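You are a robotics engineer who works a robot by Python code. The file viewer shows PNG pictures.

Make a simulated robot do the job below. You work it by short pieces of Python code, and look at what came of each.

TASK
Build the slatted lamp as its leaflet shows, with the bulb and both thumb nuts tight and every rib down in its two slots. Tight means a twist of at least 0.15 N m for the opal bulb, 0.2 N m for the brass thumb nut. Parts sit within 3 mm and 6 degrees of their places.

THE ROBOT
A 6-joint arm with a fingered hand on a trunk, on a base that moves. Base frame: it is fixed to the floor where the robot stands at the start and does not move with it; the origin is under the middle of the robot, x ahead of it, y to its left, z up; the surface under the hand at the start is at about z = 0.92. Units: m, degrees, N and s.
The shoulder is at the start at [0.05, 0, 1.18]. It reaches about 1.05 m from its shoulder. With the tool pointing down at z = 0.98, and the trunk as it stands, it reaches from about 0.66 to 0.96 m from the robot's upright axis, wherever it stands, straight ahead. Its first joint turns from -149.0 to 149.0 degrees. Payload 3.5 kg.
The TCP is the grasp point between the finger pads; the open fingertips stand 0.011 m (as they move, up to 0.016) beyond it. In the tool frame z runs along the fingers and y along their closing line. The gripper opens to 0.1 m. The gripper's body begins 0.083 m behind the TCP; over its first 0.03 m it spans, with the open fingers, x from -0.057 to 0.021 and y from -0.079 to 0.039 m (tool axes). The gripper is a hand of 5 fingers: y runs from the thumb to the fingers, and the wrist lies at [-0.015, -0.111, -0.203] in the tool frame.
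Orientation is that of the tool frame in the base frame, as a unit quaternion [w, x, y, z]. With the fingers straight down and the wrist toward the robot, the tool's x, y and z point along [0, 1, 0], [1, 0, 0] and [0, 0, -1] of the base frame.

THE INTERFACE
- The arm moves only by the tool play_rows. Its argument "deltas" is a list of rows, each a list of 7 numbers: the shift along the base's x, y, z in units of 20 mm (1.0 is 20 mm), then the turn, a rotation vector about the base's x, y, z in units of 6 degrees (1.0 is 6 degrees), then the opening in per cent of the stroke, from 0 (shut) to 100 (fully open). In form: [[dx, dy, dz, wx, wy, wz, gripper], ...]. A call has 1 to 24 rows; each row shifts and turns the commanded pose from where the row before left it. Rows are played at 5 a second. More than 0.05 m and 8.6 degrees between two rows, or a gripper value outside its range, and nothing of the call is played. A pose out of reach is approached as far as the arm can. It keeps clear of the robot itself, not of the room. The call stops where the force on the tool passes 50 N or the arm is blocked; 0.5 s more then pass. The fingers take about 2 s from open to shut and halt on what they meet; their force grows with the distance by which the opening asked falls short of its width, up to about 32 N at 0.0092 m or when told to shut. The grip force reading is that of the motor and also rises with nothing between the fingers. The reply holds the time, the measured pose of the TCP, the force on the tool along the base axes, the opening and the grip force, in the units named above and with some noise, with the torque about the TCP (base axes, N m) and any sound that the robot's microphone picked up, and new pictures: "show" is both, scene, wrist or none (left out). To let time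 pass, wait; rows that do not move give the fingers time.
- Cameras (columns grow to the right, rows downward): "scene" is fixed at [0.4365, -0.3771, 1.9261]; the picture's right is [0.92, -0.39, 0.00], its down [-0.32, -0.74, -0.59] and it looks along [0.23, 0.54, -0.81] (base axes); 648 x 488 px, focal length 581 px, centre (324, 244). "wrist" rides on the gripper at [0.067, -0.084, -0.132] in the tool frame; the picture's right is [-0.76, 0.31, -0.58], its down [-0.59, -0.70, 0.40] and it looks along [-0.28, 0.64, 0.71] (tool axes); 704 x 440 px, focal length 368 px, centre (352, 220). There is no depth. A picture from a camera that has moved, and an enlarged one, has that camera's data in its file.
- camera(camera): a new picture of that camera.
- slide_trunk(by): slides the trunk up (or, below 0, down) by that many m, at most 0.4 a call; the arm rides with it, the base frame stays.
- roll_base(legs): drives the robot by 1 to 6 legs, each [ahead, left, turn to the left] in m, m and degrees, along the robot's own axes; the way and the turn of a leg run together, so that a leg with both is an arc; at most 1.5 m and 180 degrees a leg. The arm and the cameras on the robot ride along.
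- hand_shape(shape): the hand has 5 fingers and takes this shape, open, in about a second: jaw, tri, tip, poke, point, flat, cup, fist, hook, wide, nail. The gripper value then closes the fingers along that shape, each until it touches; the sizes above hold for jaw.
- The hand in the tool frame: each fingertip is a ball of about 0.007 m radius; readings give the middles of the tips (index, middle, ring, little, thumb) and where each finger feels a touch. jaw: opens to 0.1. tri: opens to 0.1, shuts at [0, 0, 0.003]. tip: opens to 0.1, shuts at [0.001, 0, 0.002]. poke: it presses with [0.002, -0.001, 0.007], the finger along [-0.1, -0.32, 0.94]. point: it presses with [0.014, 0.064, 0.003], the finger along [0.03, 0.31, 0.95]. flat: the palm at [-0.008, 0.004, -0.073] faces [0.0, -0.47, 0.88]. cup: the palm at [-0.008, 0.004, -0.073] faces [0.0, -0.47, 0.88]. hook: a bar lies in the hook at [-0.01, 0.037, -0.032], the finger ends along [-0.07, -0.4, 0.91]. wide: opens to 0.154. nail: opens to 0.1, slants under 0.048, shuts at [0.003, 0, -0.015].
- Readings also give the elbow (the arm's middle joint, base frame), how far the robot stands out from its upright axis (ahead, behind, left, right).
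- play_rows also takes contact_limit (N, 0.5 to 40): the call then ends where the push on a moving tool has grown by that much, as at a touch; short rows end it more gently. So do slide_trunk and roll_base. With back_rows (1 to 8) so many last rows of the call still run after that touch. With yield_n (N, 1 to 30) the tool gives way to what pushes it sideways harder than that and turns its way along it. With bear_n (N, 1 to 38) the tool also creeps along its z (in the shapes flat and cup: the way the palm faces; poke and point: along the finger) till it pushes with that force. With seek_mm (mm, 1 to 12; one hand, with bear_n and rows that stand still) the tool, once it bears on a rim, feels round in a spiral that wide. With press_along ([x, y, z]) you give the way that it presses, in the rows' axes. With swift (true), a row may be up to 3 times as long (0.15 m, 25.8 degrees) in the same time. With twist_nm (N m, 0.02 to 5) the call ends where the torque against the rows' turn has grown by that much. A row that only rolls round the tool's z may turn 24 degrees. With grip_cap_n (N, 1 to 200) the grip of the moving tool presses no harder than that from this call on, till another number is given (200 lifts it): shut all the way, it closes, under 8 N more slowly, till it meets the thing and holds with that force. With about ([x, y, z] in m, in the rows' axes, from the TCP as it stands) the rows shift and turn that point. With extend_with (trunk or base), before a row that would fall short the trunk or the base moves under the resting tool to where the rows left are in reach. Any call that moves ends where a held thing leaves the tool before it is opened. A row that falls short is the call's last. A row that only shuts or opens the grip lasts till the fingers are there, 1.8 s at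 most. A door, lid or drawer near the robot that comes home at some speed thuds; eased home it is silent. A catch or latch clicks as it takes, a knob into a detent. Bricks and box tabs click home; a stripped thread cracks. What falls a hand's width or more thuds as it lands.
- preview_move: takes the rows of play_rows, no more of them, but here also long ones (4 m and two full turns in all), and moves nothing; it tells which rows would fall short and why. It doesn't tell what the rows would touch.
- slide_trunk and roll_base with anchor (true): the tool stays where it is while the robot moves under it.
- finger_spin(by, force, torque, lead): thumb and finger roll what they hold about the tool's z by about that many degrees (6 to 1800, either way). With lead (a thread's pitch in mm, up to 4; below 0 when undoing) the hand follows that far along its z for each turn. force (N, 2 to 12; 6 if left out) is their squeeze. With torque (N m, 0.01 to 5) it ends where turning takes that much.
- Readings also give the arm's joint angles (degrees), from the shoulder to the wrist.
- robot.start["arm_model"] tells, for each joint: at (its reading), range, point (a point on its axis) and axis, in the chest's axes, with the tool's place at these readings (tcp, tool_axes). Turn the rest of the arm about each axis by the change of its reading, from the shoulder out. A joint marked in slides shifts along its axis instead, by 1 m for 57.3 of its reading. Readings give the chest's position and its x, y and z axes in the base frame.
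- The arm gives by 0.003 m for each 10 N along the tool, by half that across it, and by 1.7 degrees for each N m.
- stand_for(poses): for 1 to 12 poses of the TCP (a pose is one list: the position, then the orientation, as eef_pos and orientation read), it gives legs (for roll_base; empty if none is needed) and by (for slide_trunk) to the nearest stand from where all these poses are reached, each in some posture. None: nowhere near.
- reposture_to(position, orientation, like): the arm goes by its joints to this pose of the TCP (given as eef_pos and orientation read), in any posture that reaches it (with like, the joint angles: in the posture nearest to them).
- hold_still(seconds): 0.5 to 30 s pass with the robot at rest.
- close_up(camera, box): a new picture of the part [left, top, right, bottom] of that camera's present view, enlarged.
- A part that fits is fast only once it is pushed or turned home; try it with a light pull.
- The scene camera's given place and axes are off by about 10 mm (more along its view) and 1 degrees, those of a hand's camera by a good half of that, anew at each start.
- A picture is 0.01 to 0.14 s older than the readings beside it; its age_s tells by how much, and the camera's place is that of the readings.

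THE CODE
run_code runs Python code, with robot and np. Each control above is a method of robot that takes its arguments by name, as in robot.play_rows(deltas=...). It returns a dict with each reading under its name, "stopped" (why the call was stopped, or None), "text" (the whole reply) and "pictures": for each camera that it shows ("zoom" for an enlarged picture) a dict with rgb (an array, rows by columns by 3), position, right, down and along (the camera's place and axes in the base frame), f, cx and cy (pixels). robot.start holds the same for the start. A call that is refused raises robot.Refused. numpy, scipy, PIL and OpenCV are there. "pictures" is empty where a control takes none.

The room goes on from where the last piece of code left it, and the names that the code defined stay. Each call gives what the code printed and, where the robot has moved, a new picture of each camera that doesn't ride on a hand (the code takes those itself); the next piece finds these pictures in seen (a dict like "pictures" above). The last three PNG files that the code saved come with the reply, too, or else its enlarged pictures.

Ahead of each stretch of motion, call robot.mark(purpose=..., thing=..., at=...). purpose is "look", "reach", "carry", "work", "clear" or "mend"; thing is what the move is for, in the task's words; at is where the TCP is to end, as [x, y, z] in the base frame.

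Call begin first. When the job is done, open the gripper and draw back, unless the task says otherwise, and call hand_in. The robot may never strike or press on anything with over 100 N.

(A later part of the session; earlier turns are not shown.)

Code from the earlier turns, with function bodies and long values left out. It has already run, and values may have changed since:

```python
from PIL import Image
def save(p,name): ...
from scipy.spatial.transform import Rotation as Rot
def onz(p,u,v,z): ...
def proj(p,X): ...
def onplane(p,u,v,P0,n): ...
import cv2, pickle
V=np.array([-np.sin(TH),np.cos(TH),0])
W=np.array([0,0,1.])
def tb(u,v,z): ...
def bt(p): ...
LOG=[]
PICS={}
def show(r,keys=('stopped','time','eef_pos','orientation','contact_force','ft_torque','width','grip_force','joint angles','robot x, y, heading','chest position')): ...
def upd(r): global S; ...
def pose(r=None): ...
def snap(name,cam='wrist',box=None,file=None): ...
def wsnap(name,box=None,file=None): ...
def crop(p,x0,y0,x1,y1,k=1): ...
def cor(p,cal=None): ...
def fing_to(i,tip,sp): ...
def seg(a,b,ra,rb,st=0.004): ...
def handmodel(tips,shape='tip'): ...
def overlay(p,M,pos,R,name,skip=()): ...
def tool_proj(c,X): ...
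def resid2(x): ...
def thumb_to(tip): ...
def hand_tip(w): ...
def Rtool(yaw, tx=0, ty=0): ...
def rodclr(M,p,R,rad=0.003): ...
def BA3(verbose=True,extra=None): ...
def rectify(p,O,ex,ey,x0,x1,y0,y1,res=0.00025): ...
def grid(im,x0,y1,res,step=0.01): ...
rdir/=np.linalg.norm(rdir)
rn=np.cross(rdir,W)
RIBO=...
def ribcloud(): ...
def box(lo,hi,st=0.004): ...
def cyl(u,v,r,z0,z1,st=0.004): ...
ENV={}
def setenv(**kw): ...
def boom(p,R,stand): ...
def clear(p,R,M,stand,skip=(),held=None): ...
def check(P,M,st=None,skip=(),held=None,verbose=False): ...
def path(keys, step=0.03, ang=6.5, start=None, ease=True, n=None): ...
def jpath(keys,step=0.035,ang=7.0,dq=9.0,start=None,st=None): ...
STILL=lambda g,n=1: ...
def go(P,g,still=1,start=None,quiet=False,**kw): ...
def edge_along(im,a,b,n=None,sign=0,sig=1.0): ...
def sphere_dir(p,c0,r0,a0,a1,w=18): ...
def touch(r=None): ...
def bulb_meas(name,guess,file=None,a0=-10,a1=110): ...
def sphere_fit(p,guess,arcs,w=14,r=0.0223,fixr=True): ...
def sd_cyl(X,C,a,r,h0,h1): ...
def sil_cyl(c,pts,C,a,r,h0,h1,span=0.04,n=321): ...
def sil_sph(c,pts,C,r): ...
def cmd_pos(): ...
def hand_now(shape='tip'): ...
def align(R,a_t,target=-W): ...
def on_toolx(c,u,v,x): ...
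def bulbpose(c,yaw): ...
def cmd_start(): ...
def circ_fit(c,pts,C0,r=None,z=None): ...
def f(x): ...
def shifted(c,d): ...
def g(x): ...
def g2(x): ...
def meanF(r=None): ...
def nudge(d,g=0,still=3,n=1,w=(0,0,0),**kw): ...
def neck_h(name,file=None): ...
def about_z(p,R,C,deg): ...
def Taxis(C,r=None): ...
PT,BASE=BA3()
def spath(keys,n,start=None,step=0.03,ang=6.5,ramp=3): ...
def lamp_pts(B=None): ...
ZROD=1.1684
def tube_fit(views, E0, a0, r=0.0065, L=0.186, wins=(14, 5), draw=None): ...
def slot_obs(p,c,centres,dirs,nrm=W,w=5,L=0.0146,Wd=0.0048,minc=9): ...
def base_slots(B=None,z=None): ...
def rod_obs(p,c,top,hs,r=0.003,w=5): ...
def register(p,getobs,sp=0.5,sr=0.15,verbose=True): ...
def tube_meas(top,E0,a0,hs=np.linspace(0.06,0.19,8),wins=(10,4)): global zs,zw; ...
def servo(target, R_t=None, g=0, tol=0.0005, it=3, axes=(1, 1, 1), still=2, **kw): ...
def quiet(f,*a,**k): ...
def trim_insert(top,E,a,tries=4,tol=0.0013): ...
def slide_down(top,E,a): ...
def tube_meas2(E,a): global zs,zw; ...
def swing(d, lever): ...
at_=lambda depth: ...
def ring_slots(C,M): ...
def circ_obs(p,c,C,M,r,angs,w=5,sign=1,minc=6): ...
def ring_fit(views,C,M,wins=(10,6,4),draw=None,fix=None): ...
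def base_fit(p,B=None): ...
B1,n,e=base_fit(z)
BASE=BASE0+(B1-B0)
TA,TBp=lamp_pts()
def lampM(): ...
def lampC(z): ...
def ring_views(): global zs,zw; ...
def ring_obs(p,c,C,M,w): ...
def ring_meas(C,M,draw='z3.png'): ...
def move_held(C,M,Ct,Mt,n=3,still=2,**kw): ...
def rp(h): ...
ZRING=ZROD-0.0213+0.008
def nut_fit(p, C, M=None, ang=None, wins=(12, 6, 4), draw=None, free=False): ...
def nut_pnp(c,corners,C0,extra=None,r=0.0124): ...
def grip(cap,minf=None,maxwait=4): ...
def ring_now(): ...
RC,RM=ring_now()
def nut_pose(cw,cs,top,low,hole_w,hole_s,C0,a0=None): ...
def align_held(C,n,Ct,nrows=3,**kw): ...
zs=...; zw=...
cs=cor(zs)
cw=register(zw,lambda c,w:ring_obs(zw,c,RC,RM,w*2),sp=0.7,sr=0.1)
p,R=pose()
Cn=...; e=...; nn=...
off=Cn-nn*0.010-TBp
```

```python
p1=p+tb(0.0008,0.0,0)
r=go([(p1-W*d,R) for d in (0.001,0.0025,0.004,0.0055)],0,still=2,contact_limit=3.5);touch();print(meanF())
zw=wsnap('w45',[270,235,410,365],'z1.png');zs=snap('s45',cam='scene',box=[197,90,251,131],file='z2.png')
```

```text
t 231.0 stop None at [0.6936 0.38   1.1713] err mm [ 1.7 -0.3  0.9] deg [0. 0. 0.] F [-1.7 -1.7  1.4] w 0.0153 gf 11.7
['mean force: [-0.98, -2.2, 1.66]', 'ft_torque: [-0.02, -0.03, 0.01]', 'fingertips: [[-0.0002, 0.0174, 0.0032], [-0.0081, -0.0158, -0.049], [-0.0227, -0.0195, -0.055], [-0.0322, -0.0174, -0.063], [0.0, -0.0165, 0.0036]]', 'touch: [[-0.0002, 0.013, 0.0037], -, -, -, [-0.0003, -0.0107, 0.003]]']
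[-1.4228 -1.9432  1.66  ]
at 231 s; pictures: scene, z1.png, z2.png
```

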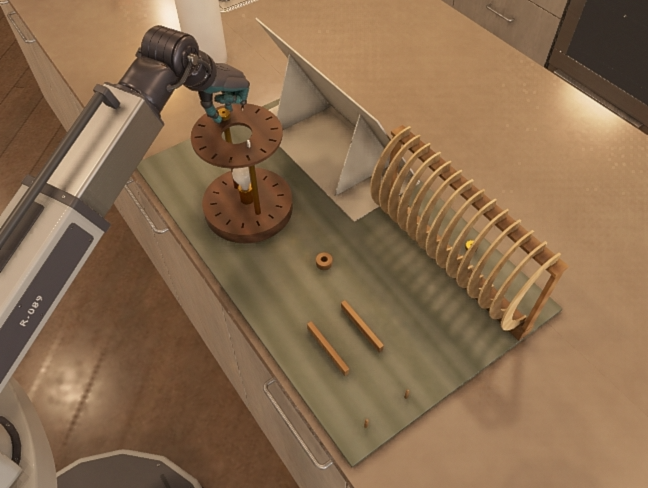

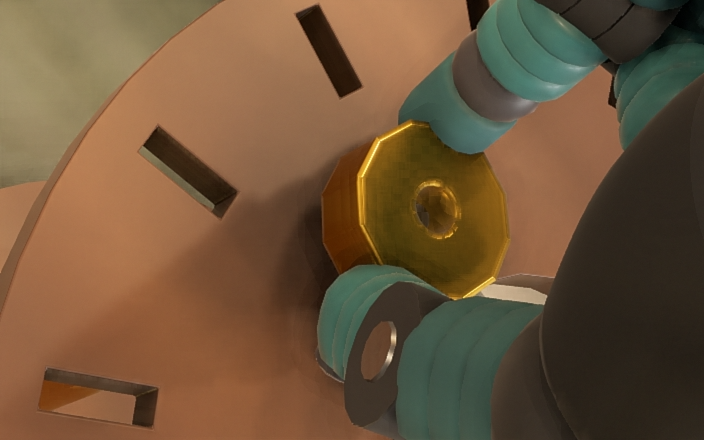

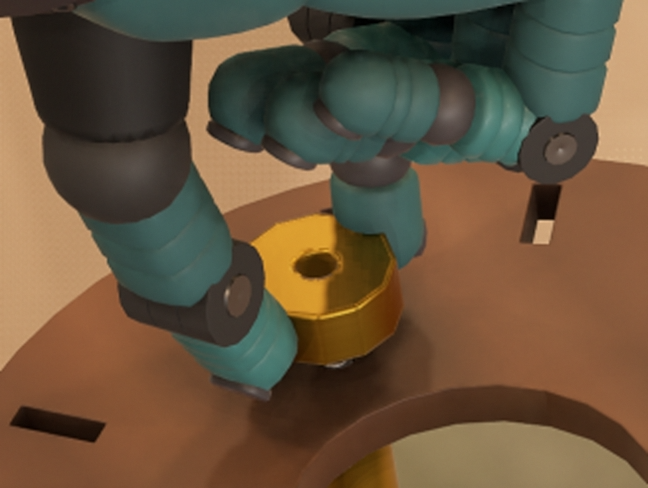

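```python
def nut_h(top,file=None):
    uv=proj(cor(PICS['s0']),top+W*0.003);z=snap('nh',cam='scene',box=[uv[0]-54,uv[1]-45,uv[0]+54,uv[1]+36]);c=cor(z);im=np.asarray(z['rgb']).astype(np.float32)
    best=None
    hs=np.arange(-0.008,0.012,0.00005);sc=[]
    for h in hs:
        a=np.radians(np.arange(0,360,15));ri=proj(c,top+W*h+np.c_[np.cos(a),np.sin(a),0*a]*0.0024)-0.5;ro=proj(c,top+W*h+np.c_[np.cos(a),np.sin(a),0*a]*0.0046)-0.5
        g=lambda q:cv2.remap(im,q[:,:1].astype(np.float32),q[:,1:].astype(np.float32),cv2.INTER_LINEAR).reshape(-1,3)[:,0].mean()
        sc.append(g(ro)-g(ri))
    sc=np.convolve(sc,np.ones(11)/11,'same');h=hs[int(np.argmax(sc))]
    if file: uv=proj(c,top+W*h);save(crop(z,int(uv[0])-110,int(uv[1])-80,int(uv[0])+110,int(uv[1])+90,3),file)
    return round((top[2]+h-ZRING)*1000,2)
print('top over ring',nut_h(TBp))
r=nudge((-0.7,-0.9,0),still=1)
r=upd(robot.finger_spin(by=180,force=6,lead=1.5));print(r['text'].split('chest axes')[1]);show(r)
print('top over ring',nut_h(TBp,'z2.png'));zw=wsnap('w46',[270,235,410,365],'z1.png')
```

```text
top over ring 17.9
t 231.5 None moved [-0.1 -0.2 -0.4] at [0.6934 0.3798 1.1709] F [-0.1 -0.6  3.6] T [ 0.   -0.03  0.03] w 0.0162 gf 12.3
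: [[0.9766, 0.2152, 0.0006], [-0.2152, 0.9766, -0.0013], [-0.0009, 0.0011, 1.0]]
stops so far: 1, the hardest at 59 N
fingers rolled: 179.0
strokes: 6
{'stopped': None, 'time': 244.2, 'eef_pos': [0.5972, 0.5163, 1.1708], 'orientation': [-0.022, 0.482, 0.876, -0.003], 'contact_force': [0.4, -0.4, 0.3], 'ft_torque': [0.02, 0.05, -0.01], 'width': 0.0239, 'grip_force': 0.0, 'joint angles': [-26.4, 108.0, 0.0, 8.8, -2.1, -72.5, 7.1], 'robot x, y, heading': [-0.0019, 0.0458, 12.5], 'chest position': [0.0027, 0.051, 1.18]}
top over ring 17.25
at 244 s; pictures: scene, z2.png, z1.png
```

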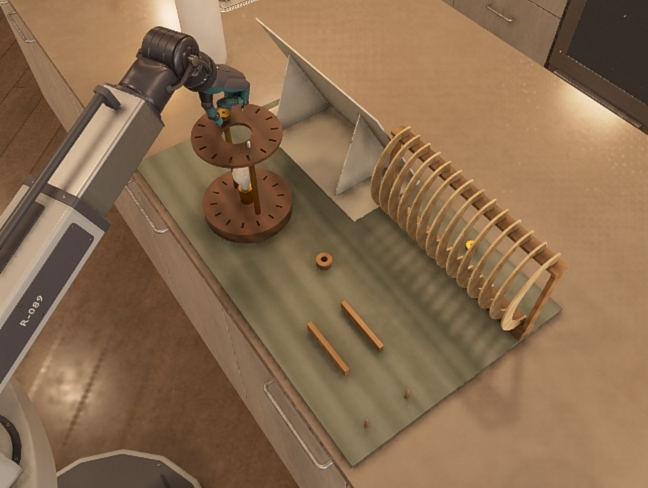

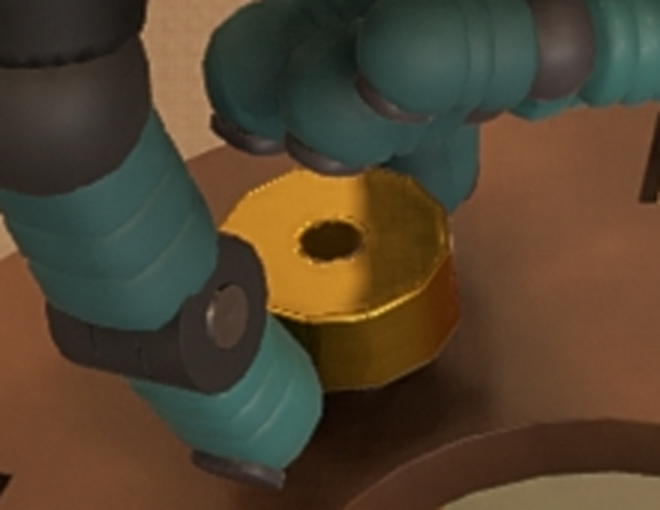

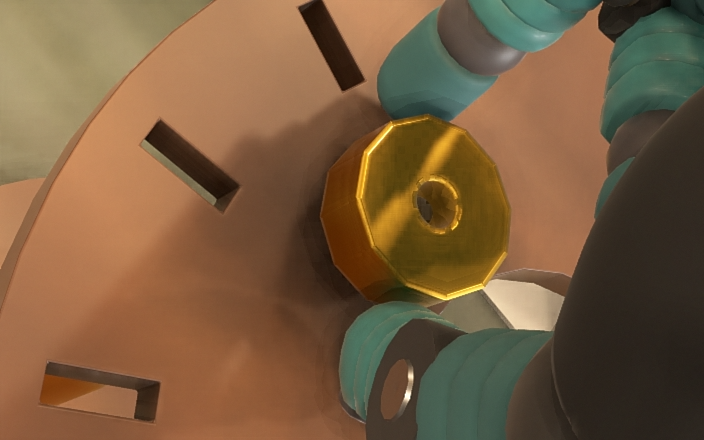

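```python
r=upd(robot.finger_spin(by=720,force=8,lead=1.25,torque=0.24));print(r['text'].split('chest axes')[1]);show(r)
print('top over ring',nut_h(TBp,'z2.png'));zw=wsnap('w47',[270,235,410,365],'z1.png')
z=snap('b1',cam='scene',box=[195,162,303,243]);print(base_fit(z),B1)
```

```text
: [[0.9766, 0.2152, 0.0006], [-0.2152, 0.9766, -0.0013], [-0.0009, 0.0011, 1.0]]
stops so far: 1, the hardest at 59 N
fingers rolled: 723.0
strokes: 19
{'stopped': None, 'time': 284.5, 'eef_pos': [0.5979, 0.517, 1.1674], 'orientation': [-0.022, 0.482, 0.876, -0.003], 'contact_force': [0.2, -0.6, -0.9], 'ft_torque': [-0.01, -0.01, 0.01], 'width': 0.0196, 'grip_force': 0.1, 'joint angles': [-26.5, 107.7, 0.0, 8.8, -2.1, -72.2, 7.1], 'robot x, y, heading': [-0.0018, 0.0459, 12.5], 'chest position': [0.0027, 0.051, 1.18]}
top over ring 14.95
(array([695.1354, 333.204 , 961.3197,  73.0114,   0.6673]), 120, np.float64(0.25812916614546366)) [695.2594 333.333  961.3197  73.0114   0.6613]
at 285 s; pictures: scene, z2.png, z1.png
```

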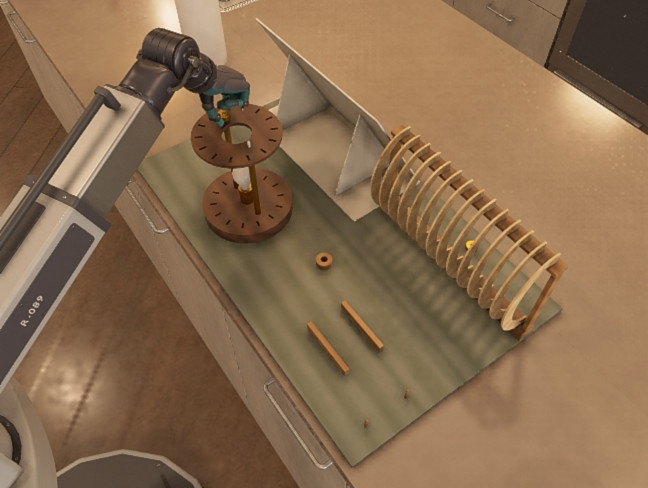

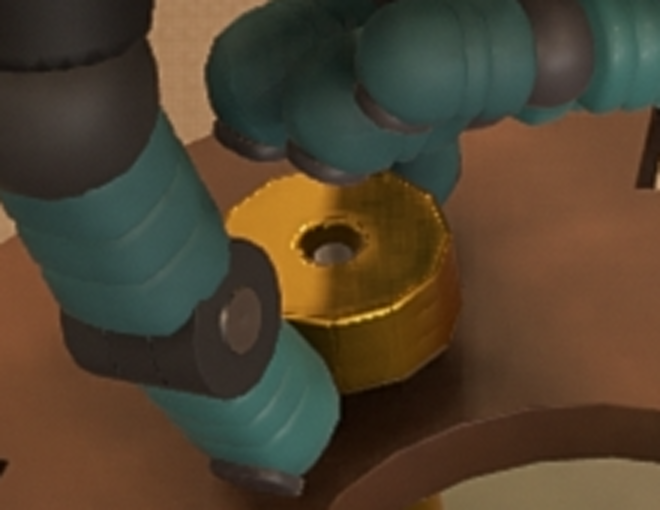

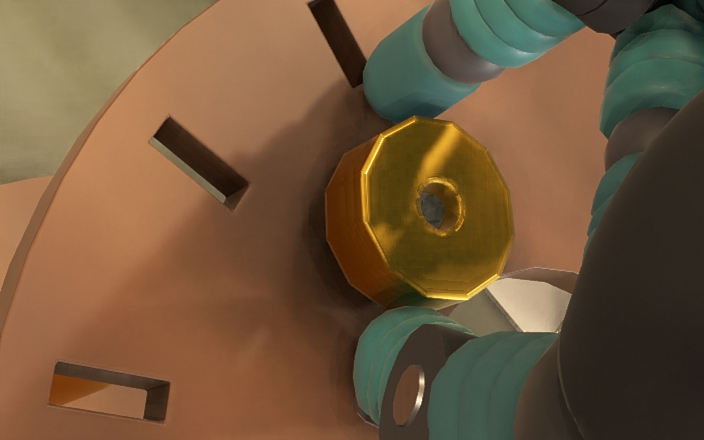

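```python
import inspect, time
robot.mark(purpose='work',thing='brass thumb nut',at=[0.598,0.517,1.165])
r=upd(robot.finger_spin(by=900,force=8,lead=1.2,torque=0.24))
print(r['text'])
print(nut_h(TBp,'nh.png'))
print(bt(pose()[0]), ZRING)
```

```text
time: 395.6
eef_pos: [0.5971, 0.5203, 1.1662]
orientation: [-0.023, 0.323, 0.946, 0.003]
contact_force: [0.4, 0.3, 0.1]
ft_torque: [-0.03, 0.02, 0.01]
width: 0.0428
grip_force: 0.0
shape: tip
fingertips: [[0.0001, 0.0284, 0.0038], [-0.0089, -0.0116, -0.033], [-0.0234, -0.0165, -0.0405], [-0.0333, -0.0154, -0.0499], [0.0002, -0.0293, 0.003]]
joint angles: [-23.1, 107.2, 0.0, 9.2, 12.6, -72.7, -16.0]
elbow: [0.4717, 0.3622, 1.3407]
trunk travel left (down, up): [-0.675, 0.035]
robot x, y, heading: [-0.0019, 0.0459, 12.5]
stands out: [0.741, 0.327, 0.37, 0.31]
chest position: [0.0028, 0.0509, 1.18]
chest axes: [[0.9766, 0.2152, 0.0005], [-0.2152, 0.9766, -0.0012], [-0.0008, 0.001, 1.0]]
stops so far: 1, the hardest at 59 N
fingers rolled: 887.0
strokes: 24
stopped: it turns too hard, or the strokes slip, at about 0.00 N m
25.05
[0.6936 0.3824 1.1662] 1.1551
at 396 s; pictures: scene, nh.png
```

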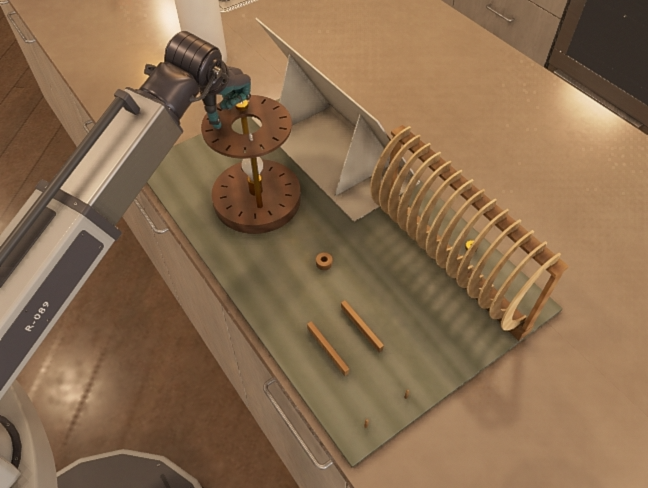

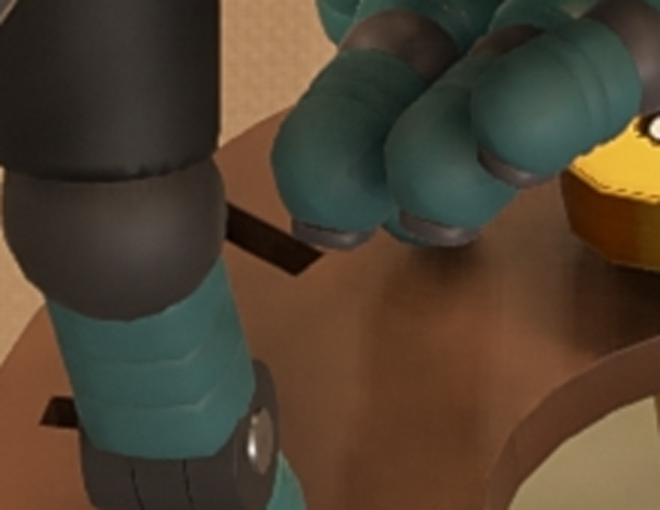

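```python
z=snap('a',cam='scene',box=[180,60,340,240],file='a.png')
z=snap('b',cam='scene',box=[210,80,282,134],file='b.png')
z=snap('w',cam='wrist',file='w.png')
print(BASE, TA, TBp)
print(proj(cor(PICS['s0']),TBp),proj(cor(PICS['s0']),TA))
```

```text
[695.2011 333.5315 961.3197  73.0114   0.6995] [0.6194 0.4277 1.1684] [0.5987 0.5181 1.1684]
[223.6413 114.1611] [248.4809 140.9821]
at 396 s; pictures: a.png, b.png, w.png
```

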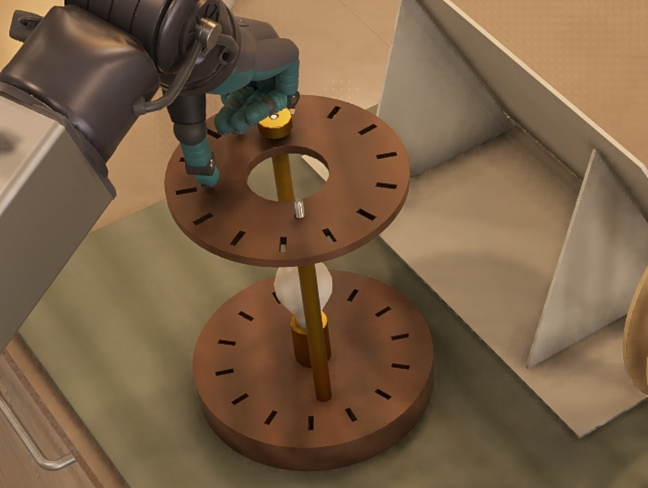

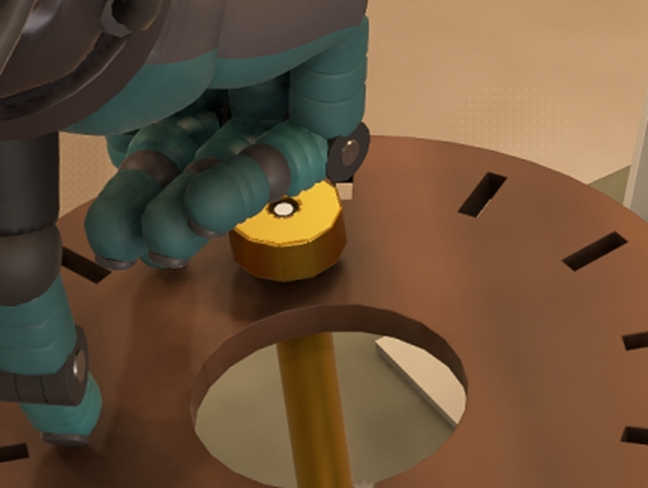

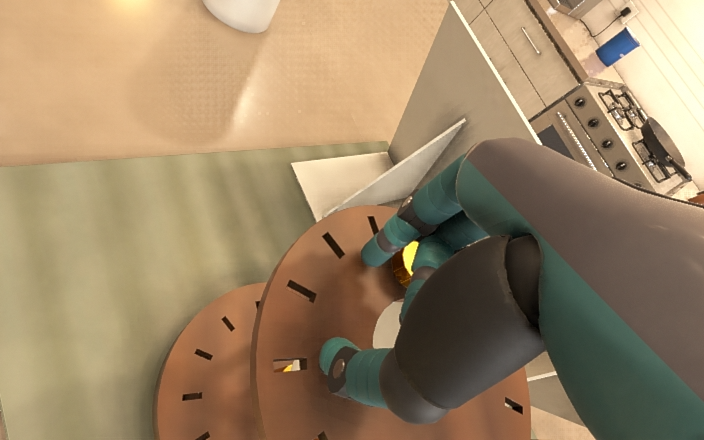

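```python
def slot_blobs(p,z0,thr=55):
    c=cor(p);im=np.asarray(p['rgb']).astype(np.float32).mean(2)
    m=(cv2.GaussianBlur(im,(3,3),0)<thr).astype(np.uint8)
    n,lab,st,ce=cv2.connectedComponentsWithStats(m)
    return [(bt(onz(c,ce[i]+0.5,z0)),st[i,4],ce[i]) for i in range(1,n) if 40<st[i,4]<900]
z=snap('bz',cam='scene',box=[200,145,320,235],file='a.png')
for b in slot_blobs(z,BASE[2]/1000,42): print(b)
z2=snap('rz',cam='scene',box=[190,80,310,170],file='b.png')
print()
for b in slot_blobs(z2,ZRING,50): print(b)
```

```text
Traceback (most recent call last):
  File "code127", line 7, in <module>
    for b in slot_blobs(z,BASE[2]/1000,42): print(b)
             ~~~~~~~~~~^^^^^^^^^^^^^^^^^^^
  File "code127", line 5, in slot_blobs
    return [(bt(onz(c,ce[i]+0.5,z0)),st[i,4],ce[i]) for i in range(1,n) if 40<st[i,4]<900]
                ~~~^^^^^^^^^^^^^^^^
TypeError: onz() missing 1 required positional argument: 'z'
at 396 s; pictures: a.png
```

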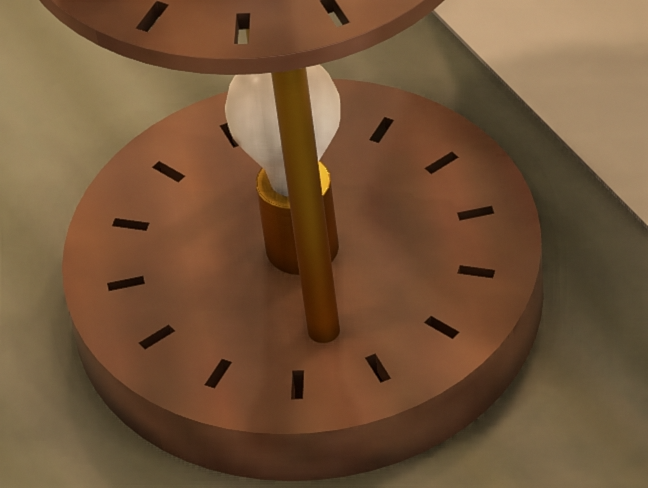

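```python
def slot_blobs(p,z0,thr=55):
    c=cor(p);im=np.asarray(p['rgb']).astype(np.float32).mean(2)
    m=(cv2.GaussianBlur(im,(3,3),0)<thr).astype(np.uint8)
    n,lab,st,ce=cv2.connectedComponentsWithStats(m)
    return [(bt(onz(c,ce[i][0]+0.5,ce[i][1]+0.5,z0)),st[i,4],ce[i]) for i in range(1,n) if 40<st[i,4]<900]
z=PICS['bz']
bl=slot_blobs(z,BASE[2]/1000,42)
for b in bl: print(b)
z2=snap('rz',cam='scene',box=[190,80,310,170],file='b.png')
print()
for b in slot_blobs(z2,ZRING,50): print(b)
```

```text
(array([0.808 , 0.457 , 0.9613]), np.int32(259), array([334.0232,   9.2124]))
(array([0.7406, 0.499 , 0.9613]), np.int32(380), array([151.7447,  15.9237]))
(array([0.7715, 0.4736, 0.9613]), np.int32(185), array([242.6108,  20.9243]))
(array([0.7862, 0.3831, 0.9613]), np.int32(252), array([381.0714, 129.6111]))
(array([0.7317, 0.4178, 0.9613]), np.int32(114), array([227.9737, 134.4123]))
(array([0.7968, 0.3524, 0.9613]), np.int32(250), array([441.16, 162.32]))
(array([0.7005, 0.4136, 0.9613]), np.int32(233), array([168.1803, 171.2318]))
(array([0.7931, 0.3201, 0.9613]), np.int32(267), array([475.6404, 212.6067]))
(array([0.6729, 0.3964, 0.9613]), np.int32(256), array([130.3516, 224.0117]))
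(array([0.7756, 0.2926, 0.9613]), np.int32(282), array([476.0603, 271.3652]))
(array([0.6555, 0.369 , 0.9613]), np.int32(281), array([125.7794, 282.911 ]))
(array([0.7479, 0.2756, 0.9613]), np.int32(289), array([441.2284, 326.8616]))
(array([0.6515, 0.3367, 0.9613]), np.int32(304), array([156.2303, 336.7204]))
(array([0.7156, 0.2721, 0.9613]), np.int32(302), array([377.4106, 367.6921]))
(array([0.6621, 0.306 , 0.9613]), np.int32(301), array([217.8306, 373.1728]))
(array([0.6849, 0.2829, 0.9613]), np.int32(313), array([297.1597, 384.5048]))

(array([0.7671, 0.4115, 1.1551]), np.int32(399), array([314.3133,  93.6591]))
(array([0.7298, 0.4449, 1.1551]), np.int32(57), array([183.8772,  83.4035]))
(array([0.7857, 0.3824, 1.1551]), np.int32(312), array([397.0609, 116.3301]))
(array([0.6621, 0.4621, 1.1551]), np.int32(58), array([  1.6724, 126.2241]))
(array([0.7025, 0.4134, 1.1551]), np.int32(475), array([160.4653, 155.6989]))
(array([0.796 , 0.3515, 1.1551]), np.int32(322), array([464.3199, 150.5652]))
(array([0.688 , 0.3904, 1.1551]), np.int32(75), array([156.08  , 204.7333]))
(array([0.7918, 0.3194, 1.1551]), np.int32(330), array([501.7242, 202.2879]))
(array([0.7744, 0.2921, 1.1551]), np.int32(370), array([501.7432, 262.5189]))
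(array([0.6549, 0.3689, 1.1551]), np.int32(424), array([103.7476, 273.2358]))
(array([0.7079, 0.3265, 1.1551]), np.int32(98), array([292.3061, 281.4286]))
(array([0.7467, 0.275 , 1.1551]), np.int32(405), array([461.6272, 319.958 ]))
(array([0.7048, 0.3   , 1.1551]), np.int32(78), array([322.8077, 327.0641]))
(array([0.715 , 0.2727, 1.1551]), np.int32(304), array([387.9868, 359.773 ]))
(array([0.6612, 0.306 , 1.1551]), np.int32(428), array([205.6612, 366.9346]))
(array([0.6851, 0.2851, 1.1551]), np.int32(254), array([295.689 , 373.7047]))
(array([0.7419, 0.1956, 1.1551]), np.int32(653), array([574.291 , 457.8377]))
(array([0.679 , 0.2453, 1.1551]), np.int32(704), array([339.4418, 448.0682]))
(array([0.7252, 0.1963, 1.1551]), np.int32(448), array([531.7098, 476.9286]))
(array([0.6985, 0.2142, 1.1551]), np.int32(226), array([436.5  , 478.208]))
(array([0.6545, 0.2436, 1.1551]), np.int32(81), array([279.4074, 480.6667]))
at 396 s; pictures: b.png
```

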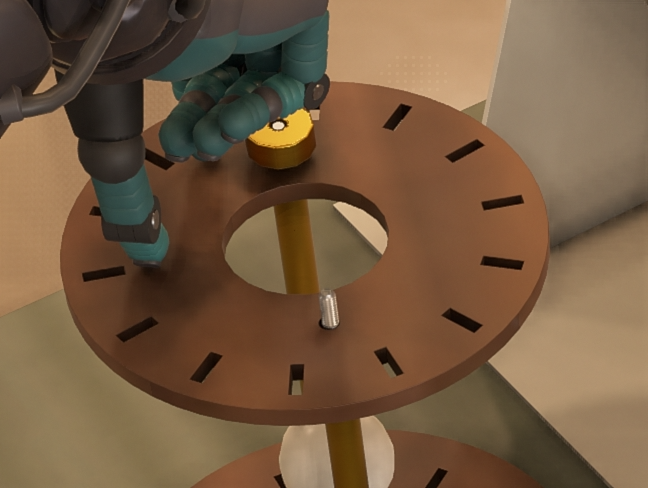

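```python
BASE0=BASE.copy()
z=PICS['bz']
Bn,n,m=base_fit(z,[723.8,345.0,BASE[2],BASE[3],-19.8]);print(Bn,n,m)
Bn,n,m=base_fit(z,Bn);print(Bn,n,m)
BASE=Bn+(BASE0-B1);B1=Bn.copy();print(BASE)
TA,TBp=lamp_pts();print(bt(TA),bt(TBp))
z=snap('rs',cam='scene',box=[193,85,301,166]);RC,RM=ring_fit([cor(z)],lampC(ZRING),lampM(),fix=np.array([.02,.02,.02,.02,.02,.02]));print(bt(RC),np.degrees(Rot.from_matrix(RM@lampM().T).as_rotvec()))
print(nut_h(TBp,'nh.png'))
uv=proj(cor(PICS['s0']),TBp)
z=snap('n2',cam='scene',box=[uv[0]-24,uv[1]-18,uv[0]+24,uv[1]+18]);c=cor(z)
im=np.asarray(z['rgb']).copy()
for h,col in((0,(0,0,255)),(0.010,(0,255,0)),(0.0133,(255,0,0))):
    a=np.radians(np.arange(0,360,10));q=proj(c,np.r_[TBp[:2],ZRING+h]+np.c_[np.cos(a),np.sin(a),0*a]*0.0123)
    for x,y in q: cv2.circle(im,(int(x),int(y)),1,col,-1)
Image.fromarray(im).save('a.png')
for l in LOG[-6:]: print({k:l.get(k) for k in('time','eef_pos','width','fingers rolled','strokes','stopped')})
```

```text
[724.1909 344.6047 961.3197  73.0114 -19.5942] 120 0.23013359090041363
[724.1834 344.61   961.3197  73.0114 -19.5978] 120 0.24557332321291808
[724.125  344.8085 961.3197  73.0114 -19.5596]
[0.7086 0.3011 1.1684] [0.7397 0.3885 1.1684]
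ring fit n [121] med 0.23
[0.7237 0.3447 1.1545] [-0.0309 -0.0835 -0.3715]
13.4
{'time': 229.5, 'eef_pos': [0.5951, 0.5178, 1.1759], 'width': 0.0161, 'fingers rolled': None, 'strokes': None, 'stopped': None}
{'time': 231.0, 'eef_pos': [0.5976, 0.518, 1.1713], 'width': 0.0153, 'fingers rolled': None, 'strokes': None, 'stopped': None}
{'time': 231.5, 'eef_pos': [0.5975, 0.5178, 1.1709], 'width': 0.0162, 'fingers rolled': None, 'strokes': None, 'stopped': None}
{'time': 244.2, 'eef_pos': [0.5972, 0.5163, 1.1708], 'width': 0.0239, 'fingers rolled': 179.0, 'strokes': 6, 'stopped': None}
{'time': 284.5, 'eef_pos': [0.5979, 0.517, 1.1674], 'width': 0.0196, 'fingers rolled': 723.0, 'strokes': 19, 'stopped': None}
{'time': 395.6, 'eef_pos': [0.5971, 0.5203, 1.1662], 'width': 0.0428, 'fingers rolled': 887.0, 'strokes': 24, 'stopped': 'it turns too hard, or the strokes slip, at about 0.00 N m'}
at 396 s; pictures: nh.png, a.png
```

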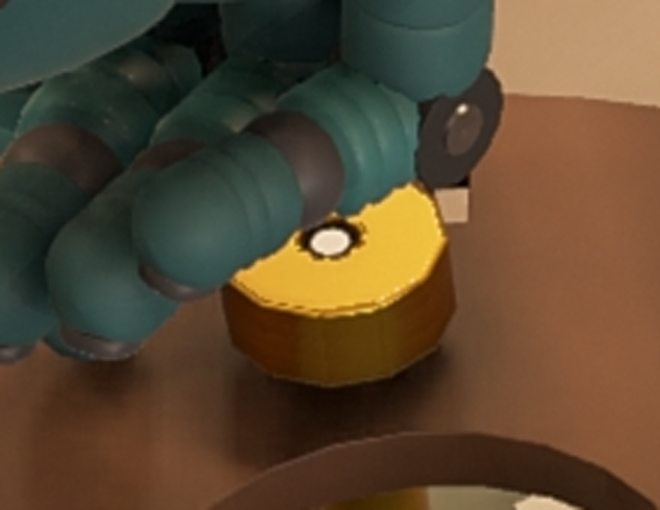

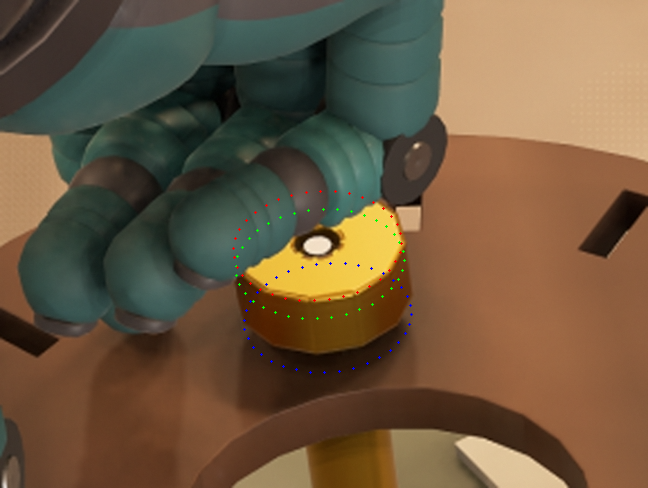

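```python
N2=tb(1.0206,-0.0329,0.9477)
uv=proj(cor(PICS['s0']),N2)
z=snap('n2',cam='scene',box=[uv[0]-20,uv[1]-13,uv[0]+20,uv[1]+17],file='a.png')
print(list(PICS.keys()))
print({k:(bt(v) if np.shape(v)==(3,) else v) for k,v in PT.items() if 'nut' in k})
```

```text
['w0', 's0', 'zA', 'zB', 'zC', 'zD', 'zE', 'zF', 'w1', 'w1a', 'w1b', 'w1c', 'w2', 'w2_t00', 'w2_t01', 'w2_t02', 'w2_t10', 'w2_t11', 'w2_t12', 'w2_t20', 'w2_t21', 'w2_t22', 'w3', 'w3_t00', 'w3_t01', 'w3_t02', 'w3_t10', 'w3_t11', 'w3_t12', 'w3_t20', 'w3_t21', 'w3_t22', 'w4', 'w4_t00', 'w4_t01', 'w4_t02', 'w4_t10', 'w4_t11', 'w4_t12', 'w4_t20', 'w4_t21', 'w4_t22', 's4', 'SM0', 'WM4', 'WM4b', 'w2M', 'w3M', 'w4M', 'w5', 'w5_t00', 'w5_t01', 'w5_t02', 'w5_t10', 'w5_t11', 'w5_t12', 'w5_t20', 'w5_t21', 'w5_t22', 'hz', 'w5M', 'w6', 'w6_t00', 'w6_t01', 'w6_t02', 'w6_t10', 'w6_t11', 'w6_t12', 'w6_t20', 'w6_t21', 'w6_t22', 'w6M', 's6', 'w7', 'w7_t00', 'w7_t01', 'w7_t02', 'w7_t10', 'w7_t11', 'w7_t12', 'w7_t20', 'w7_t21', 'w7_t22', 'w7M', 'w8', 'w8_t00', 'w8_t01', 'w8_t02', 'w8_t10', 'w8_t11', 'w8_t12', 'w8_t20', 'w8_t21', 'w8_t22', 'w8M', 'w9', 's9', 'w10', 'w11', 's11', 'w12', 's12', 's13', 'w14', 's14', 'w15', 's15', 'w16', 's16', 's17', 'w17', 's18', 'w18', 's19', 's20', 'w20', 's21', 'w21', 's22', 's23', 'w23', 's24', 's25', 'w26', 'w26_t00', 'w26_t01', 'w26_t02', 'w26_t10', 'w26_t11', 'w26_t12', 'w26_t20', 'w26_t21', 'w26_t22', 'w26M', 'w27', 's27', 'w28', 'w29', 's29', 'tw', 'ts', 'w30', 'w31', 's31', 's32', 'w32', 'w32z', 'w33', 'w33_t00', 'w33_t01', 'w33_t02', 'w33_t10', 'w33_t11', 'w33_t12', 'w33_t20', 'w33_t21', 'w33_t22', 'w33M', 'w34', 'b1', 'w35', 'rw', 'rs', 'w36', 's36', 'w37', 's37', 'w38', 's38', 'w39', 's39', 'w40', 's40', 'w41', 'w42', 's42', 'w43', 's43', 'w44', 's44', 'w45', 's45', 'nh', 'w46', 'w47',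 'a', 'b', 'w', 'bz', 'rz', 'n2']
{'nut2': array([ 1.0206, -0.0329,  0.9477]), 'nut1': array([0.6381, 0.5458, 0.9462])}
at 396 s; pictures: a.png
```

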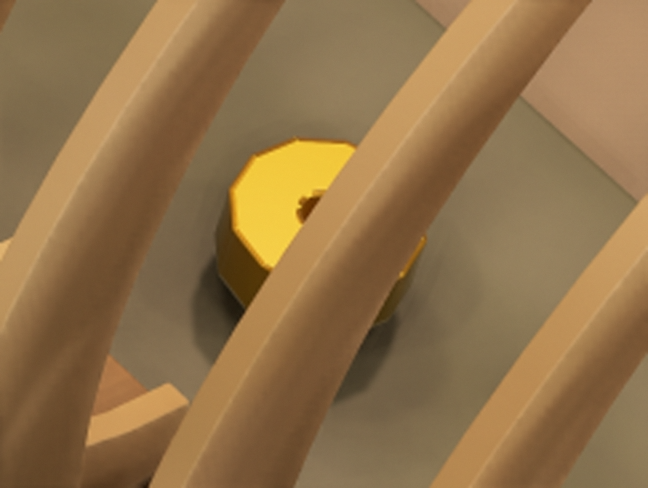

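```python
print({k:(bt(v).round(4) if np.shape(v)==(3,) else np.shape(v)) for k,v in PT.items()})
print(RIBO*1000, rn, rdir)
```

```text
{'rLN': array([0.9407, 0.1664, 1.154 ]), 'rRF': array([ 0.9723, -0.2435,  1.1564]), 'rRN': array([ 0.9452, -0.2428,  1.1538]), 'matC': array([ 1.0682, -0.2429,  0.9299]), 'nut2': array([ 1.0206, -0.0329,  0.9477]), 'rLF': array([0.9704, 0.1677, 1.1494]), 'r0': array([ 0.7783, -0.0265,  0.9499]), 'r1': array([ 0.8068, -0.0406,  0.9455]), 'r2': array([ 0.8265, -0.0662,  0.9421]), 'r3': array([ 0.8335, -0.0981,  0.9412]), 'r4': array([ 0.8262, -0.1297,  0.9428]), 'r5': array([ 0.8059, -0.1551,  0.9462]), 'r8': array([ 0.7164, -0.1542,  0.9599]), 'r9': array([ 0.6964, -0.1287,  0.9631]), 'r10': array([ 0.6895, -0.0971,  0.9642]), 'r11': array([ 0.6968, -0.0654,  0.9629]), 'r12': array([ 0.717 , -0.0401,  0.96  ]), 'r13': array([ 0.7459, -0.0261,  0.9551]), 'h0': array([ 0.7618, -0.0514,  0.9524]), 'h1': array([ 0.7611, -0.1435,  0.9531]), 'r6': array([ 0.777 , -0.1689,  0.9506]), 'r7': array([ 0.7449, -0.1687,  0.9561]), 'sock': array([0.6947, 0.3332, 1.0009]), 'topB': array([0.6942, 0.3796, 1.1684]), 'nut1': array([0.6381, 0.5458, 0.9462]), 'ubulb': array([0.7466, 0.1135, 0.9902]), 'Lc': array([0.8646, 0.1673, 0.9343]), 'sl1': array([ 0.6091, -0.2075,  1.1161]), 'sl2': array([ 0.699 , -0.2069,  1.1161]), 'b0': array([0.7677, 0.3338, 0.9613]), 'b1': array([0.7602, 0.3655, 0.9613]), 'b2': array([0.7397, 0.3907, 0.9613]), 'b3': array([0.7103, 0.4045, 0.9613]), 'b4': array([0.6778, 0.4042, 0.9613]), 'b5': array([0.6487, 0.3898, 0.9613]), 'b6': array([0.6287, 0.3642, 0.9613]), 'b7': array([0.6217, 0.3325, 0.9613]), 'b8': array([0.6292, 0.3009, 0.9613]), 'b9': array([0.6497, 0.2757, 0.9613]), 'b10': array([0.6791, 0.2618, 0.9613]), 'b11': array([0.7116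, 0.2621, 0.9613]), 'b12': array([0.7408, 0.2765, 0.9613]), 'b13': array([0.7608, 0.3021, 0.9613]), 'rib1': array([0.9649, 0.1407, 1.1729]), 'rib2': array([0.965 , 0.1125, 1.1729]), 'rib3': array([0.9653, 0.0845, 1.1729]), 'rib4': array([0.9655, 0.0564, 1.1729]), 'rib5': array([0.9659, 0.0285, 1.1729]), 'rib6': array([0.966 , 0.0002, 1.1729]), 'rib7': array([ 0.9663, -0.0276,  1.1729]), 'rib8': array([ 0.9666, -0.0555,  1.1729]), 'rib9': array([ 0.9668, -0.0835,  1.1729]), 'rib10': array([ 0.9672, -0.1114,  1.1729]), 'rib11': array([ 0.9673, -0.1396,  1.1729]), 'rib12': array([ 0.9674, -0.1677,  1.1729]), 'rib13': array([ 0.9678, -0.1955,  1.1729]), 'rib14': array([ 0.9679, -0.2238,  1.1729])}
[[   0.     0. ]
 [ -10.    -0.5]
 [ -20.    -2. ]
 [ -30.    -6. ]
 [ -40.   -12. ]
 [ -50.   -21. ]
 [ -60.   -33. ]
 [ -70.   -49. ]
 [ -80.   -72. ]
 [ -86.  -105. ]
 [ -84.  -130. ]
 [ -75.  -160. ]
 [ -60.  -188. ]
 [ -45.  -202. ]
 [ -30.  -212. ]
 [ -16.  -212. ]
 [ -16.  -222. ]
 [  -2.  -222. ]
 [  -2.  -212. ]
 [   0.  -212. ]
 [   0.  -197. ]
 [ -15.  -193. ]
 [ -30.  -186. ]
 [ -50.  -165. ]
 [ -60.  -140. ]
 [ -63.  -105. ]
 [ -57.   -70. ]
 [ -45.   -40. ]
 [ -27.   -18. ]
 [ -16.   -18. ]
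 [ -16.   -26. ]
 [  -2.   -26. ]
 [  -2.   -18. ]
 [   0.   -18. ]] [ 0.9759  0.2184 -0.    ] [-0.2184  0.9759  0.    ]
at 396 s; pictures: none, as the robot has not moved
```

```python
z=snap('lf',cam='scene',box=[200,0,440,240],file='a.png')
```

```text
at 396 s; pictures: a.png
```

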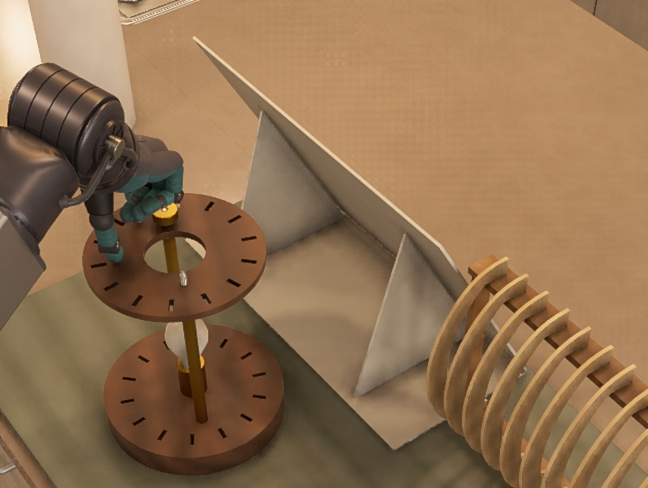

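```python
c=cor(PICS['lf'])
for nm,(x,y),zz in [('plate corner',(393,449),0.933),('plate edge',(245,302),0.933),('finR foot near',(355,396),0.934),('finL foot far',(341,218),0.934),('finL foot',(268,251),0.934)]:
    print(nm,bt(onz(c,x,y,zz)))
fr=bt(onz(c,355,396,0.934));fl=bt(onz(c,268,251,0.934))
print('finR top',bt(onplane(c,404,234,tb(*fr),V)),'finL top',bt(onplane(c,261,111,tb(*fl),V)))
for k,t in ENV.items(): print(k,bt(t.data).min(0).round(3),bt(t.data).max(0).round(3),len(t.data))
```

```text
plate corner [0.8652 0.1691 0.933 ]
plate edge [0.8562 0.4516 0.933 ]
finR foot near [0.8756 0.2539 0.934 ]
finL foot far [1.0373 0.5095 0.934 ]
finL foot [0.9275 0.5105 0.934 ]
finR top [0.9316 0.2539 1.1383] finL top [0.9286 0.5105 1.1343]
rack [ 0.943 -0.245  0.925] [0.973 0.168 1.156] 7106
leaflet [0.87 0.14 0.93] [1.04  0.565 1.235] 6000
rodA [0.692 0.284 0.96 ] [0.698 0.29  1.168] 424
rodB [0.691 0.377 0.96 ] [0.697 0.383 1.168] 424
base [0.595 0.235 0.925] [0.791 0.431 1.001] 3620
jar [ 0.6  -0.69  0.92] [ 0.8  -0.49  1.13] 1582
bottle [0.825 0.81  0.92 ] [0.945 0.93  1.3  ] 1537
counter [ 0.52 -0.72  0.88] [1.64  1.2   0.925] 31280
rib1 [0.879 0.137 0.952] [0.965 0.141 1.174] 1630
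rib2 [0.879 0.109 0.952] [0.965 0.113 1.174] 1630
rib3 [0.879 0.081 0.952] [0.965 0.085 1.174] 1630
rib4 [0.88  0.053 0.952] [0.966 0.057 1.174] 1630
rib5 [0.88  0.025 0.952] [0.966 0.029 1.174] 1630
rib6 [ 0.88  -0.003  0.952] [0.966 0.001 1.174] 1630
rib7 [ 0.88  -0.031  0.952] [ 0.966 -0.026  1.174] 1630
rib8 [ 0.88  -0.059  0.952] [ 0.967 -0.054  1.174] 1630
rib9 [ 0.881 -0.087  0.952] [ 0.967 -0.082  1.174] 1630
rib10 [ 0.881 -0.115  0.952] [ 0.967 -0.11   1.174] 1630
rib11 [ 0.881 -0.143  0.952] [ 0.967 -0.138  1.174] 1630
rib12 [ 0.881 -0.171  0.952] [ 0.967 -0.166  1.174] 1630
rib13 [ 0.881 -0.199  0.952] [ 0.967 -0.194  1.174] 1630
rib14 [ 0.882 -0.227  0.952] [ 0.968 -0.222  1.174] 1630
bulb [0.671 0.311 1.02 ] [0.715 0.355 1.064] 900
slB [0.688 0.373 0.96 ] [0.701 0.386 1.148] 478
slA [0.689 0.281 0.96 ] [0.702 0.293 1.148] 478
ring [0.608 0.246 1.147] [0.783 0.421 1.155] 1839
at 396 s; pictures: none, as the robot has not moved
```

```python
def set_lamp():
    global TA,TBp
    TA,TBp=lamp_pts();a,b=bt(TA),bt(TBp);u,v=BASE[0]/1000,BASE[1]/1000
    setenv(rodA=cyl(a[0],a[1],0.003,0.96,ZROD),rodB=cyl(b[0],b[1],0.003,0.96,ZROD),slA=cyl(a[0],a[1],0.0065,0.96,1.148),slB=cyl(b[0],b[1],0.0065,0.96,1.148),
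           base=np.r_[cyl(u,v,0.098,0.925,0.9613),cyl(u,v,0.015,0.96,1.001)],bulb=cyl(u,v,0.022,1.02,1.064),ring=cyl(u,v,0.0875,1.147,ZRING),
           nutB=cyl(b[0],b[1],0.0125,1.158,1.1686))
set_lamp()
p,R=pose();print(np.degrees(np.arctan2(*bt(R[:,1])[[1,0]])))
R1=Rtool(-8);G=np.r_[TBp[:2],1.1682]-R1[:,1]*0.001
P=path([(p+W*0.016,R),((p+G)/2+W*0.026,Rtool(15)),(G+W*0.024,R1)],step=0.02,ang=8)
check(P,hand_now('tip'),verbose=True)
robot.mark(purpose='mend',thing='brass thumb nut',at=list(map(float,G)))
r=go(P,45,still=0,contact_limit=6) if False else go(P,43,still=0)
r=upd(robot.hand_shape(shape='tri'));show(r);touch()
z=snap('a',cam='scene',box=[185,60,305,150],file='a.png')
```

```text
40.10829701844645
[0.6936 0.3824 1.1796] [-23.3 108.3   0.    9.4  12.3 -73.8 -15.5] (0.0095, 'nutB', 'f02')
[0.6958 0.3827 1.1868] [-24.4 109.    0.    9.4   7.4 -73.2  -8.6] (0.0106, 'nutB', 'f02')
[0.7033 0.3837 1.191 ] [-25.8 109.3   0.    9.6   1.1 -72.6   0.2] (0.0115, 'nutB', 'f02')
[0.7125 0.385  1.193 ] [-27.2 109.3   0.   10.   -5.3 -72.7   9. ] (0.0135, 'nutB', 'f02')
[0.7201 0.3861 1.1932] [-28.5 109.    0.   10.5 -11.2 -73.6  17.7] (0.0138, 'nutB', 'f02')
[0.7277 0.3871 1.1931] [-29.6 108.7   0.   11.  -16.4 -75.3  26.3] (0.014, 'nutB', 'f02')
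[0.7355 0.3882 1.1926] [-30.6 108.3   0.   11.8 -21.1 -77.6  34.5] (0.0164, 'nutB', 'f02')
[0.7387 0.3887 1.1922] [-30.9 108.1   0.   12.1 -22.8 -78.7  37.7] (0.0179, 'nutB', 'f02')
n 8 qmin [-30.9 108.1   9.4 -22.8 -78.7 -15.5] qmax [-23.3 109.3  12.1  12.3 -72.6  37.7] dq 8.8 clear (0.0095, 'nutB', 'f02') at 0
t 397.7 stop None at [0.7361 0.3889 1.193 ] err mm [-2.6  0.3  0.8] deg [ 0.13 -0.19 -0.07] F [-0.2  0.9 -0.8] w 0.0428 gf 0.1
{'stopped': None, 'time': 398.6, 'eef_pos': [0.6373, 0.5356, 1.1929], 'orientation': [0.002, 0.68, 0.733, 0.002], 'contact_force': [0.6, 0.4, 0.9], 'ft_torque': [0.0, 0.01, 0.01], 'width': 0.0972, 'grip_force': 0.2, 'joint angles': [-30.9, 108.2, 0.0, 12.1, -22.9, -78.6, 37.8], 'robot x, y, heading': [-0.0019, 0.0459, 12.5], 'chest position': [0.0027, 0.0511, 1.18]}
['ft_torque: [0.0, 0.01, 0.01]', 'fingertips: [[0.0078, 0.0544, 0.0005], [-0.0096, 0.0516, 0.0044], [-0.0234, -0.0165, -0.0405], [-0.0333, -0.0154, -0.0499], [-0.0002, -0.0574, 0.0029]]']
at 399 s; pictures: scene, a.png
```

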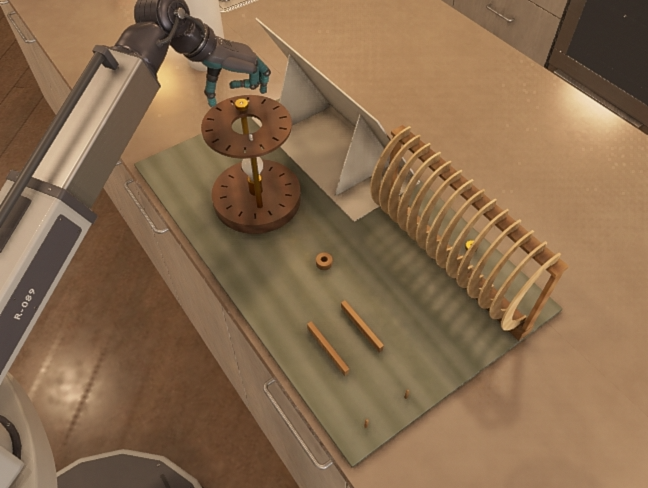

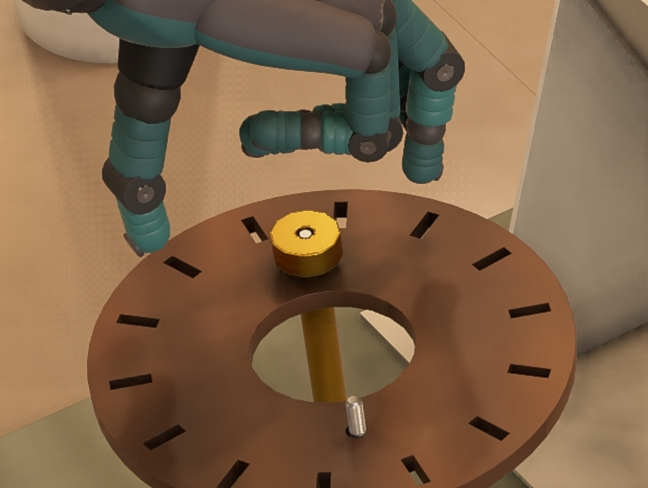

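```python
c0=cmd_start();print(bt(c0[0]),bt(pose()[0]))
r=go([(G+W*0.022,R1),(G+W*0.019,R1),(G+W*0.016,R1),(G+W*0.013,R1),(G+W*0.010,R1),(G+W*0.008,R1)],36,still=2,start=c0);touch()
p,R=pose();ft=p+np.array(S['fingertips'])@R.T;print((bt(ft-np.r_[TBp[:2],ZRING])*1000).round(1))
uv=proj(cor(PICS['s0']),TBp);z=snap('a',cam='scene',box=[uv[0]-40,uv[1]-35,uv[0]+40,uv[1]+25],file='a.png')
z=snap('w',file='w.png')
```

```text
[0.7373 0.3894 1.1931] [0.7361 0.3888 1.1929]
t 400.7 stop None at [0.7371 0.3895 1.1762] err mm [-1.6  0.9  0. ] deg [-0.1   0.35 -0.07] F [-0.5  0.5  0.1] w 0.0352 gf 0.1
['mean force: [-0.33, 0.0, 0.1]', 'ft_torque: [0.0, -0.02, 0.04]', 'fingertips: [[0.0092, 0.0236, 0.0043], [-0.0086, 0.0245, 0.0046], [-0.0244, -0.0162, -0.041], [-0.0333, -0.0154, -0.0499], [-0.0009, -0.0263, 0.0028]]']
[[ 22.    6.8  16.6]
 [ 20.4 -11.   16.4]
 [-21.8 -20.8  62.3]
 [-22.2 -29.7  71.2]
 [-28.8   3.8  18.5]]
at 401 s; pictures: scene, a.png, w.png
```

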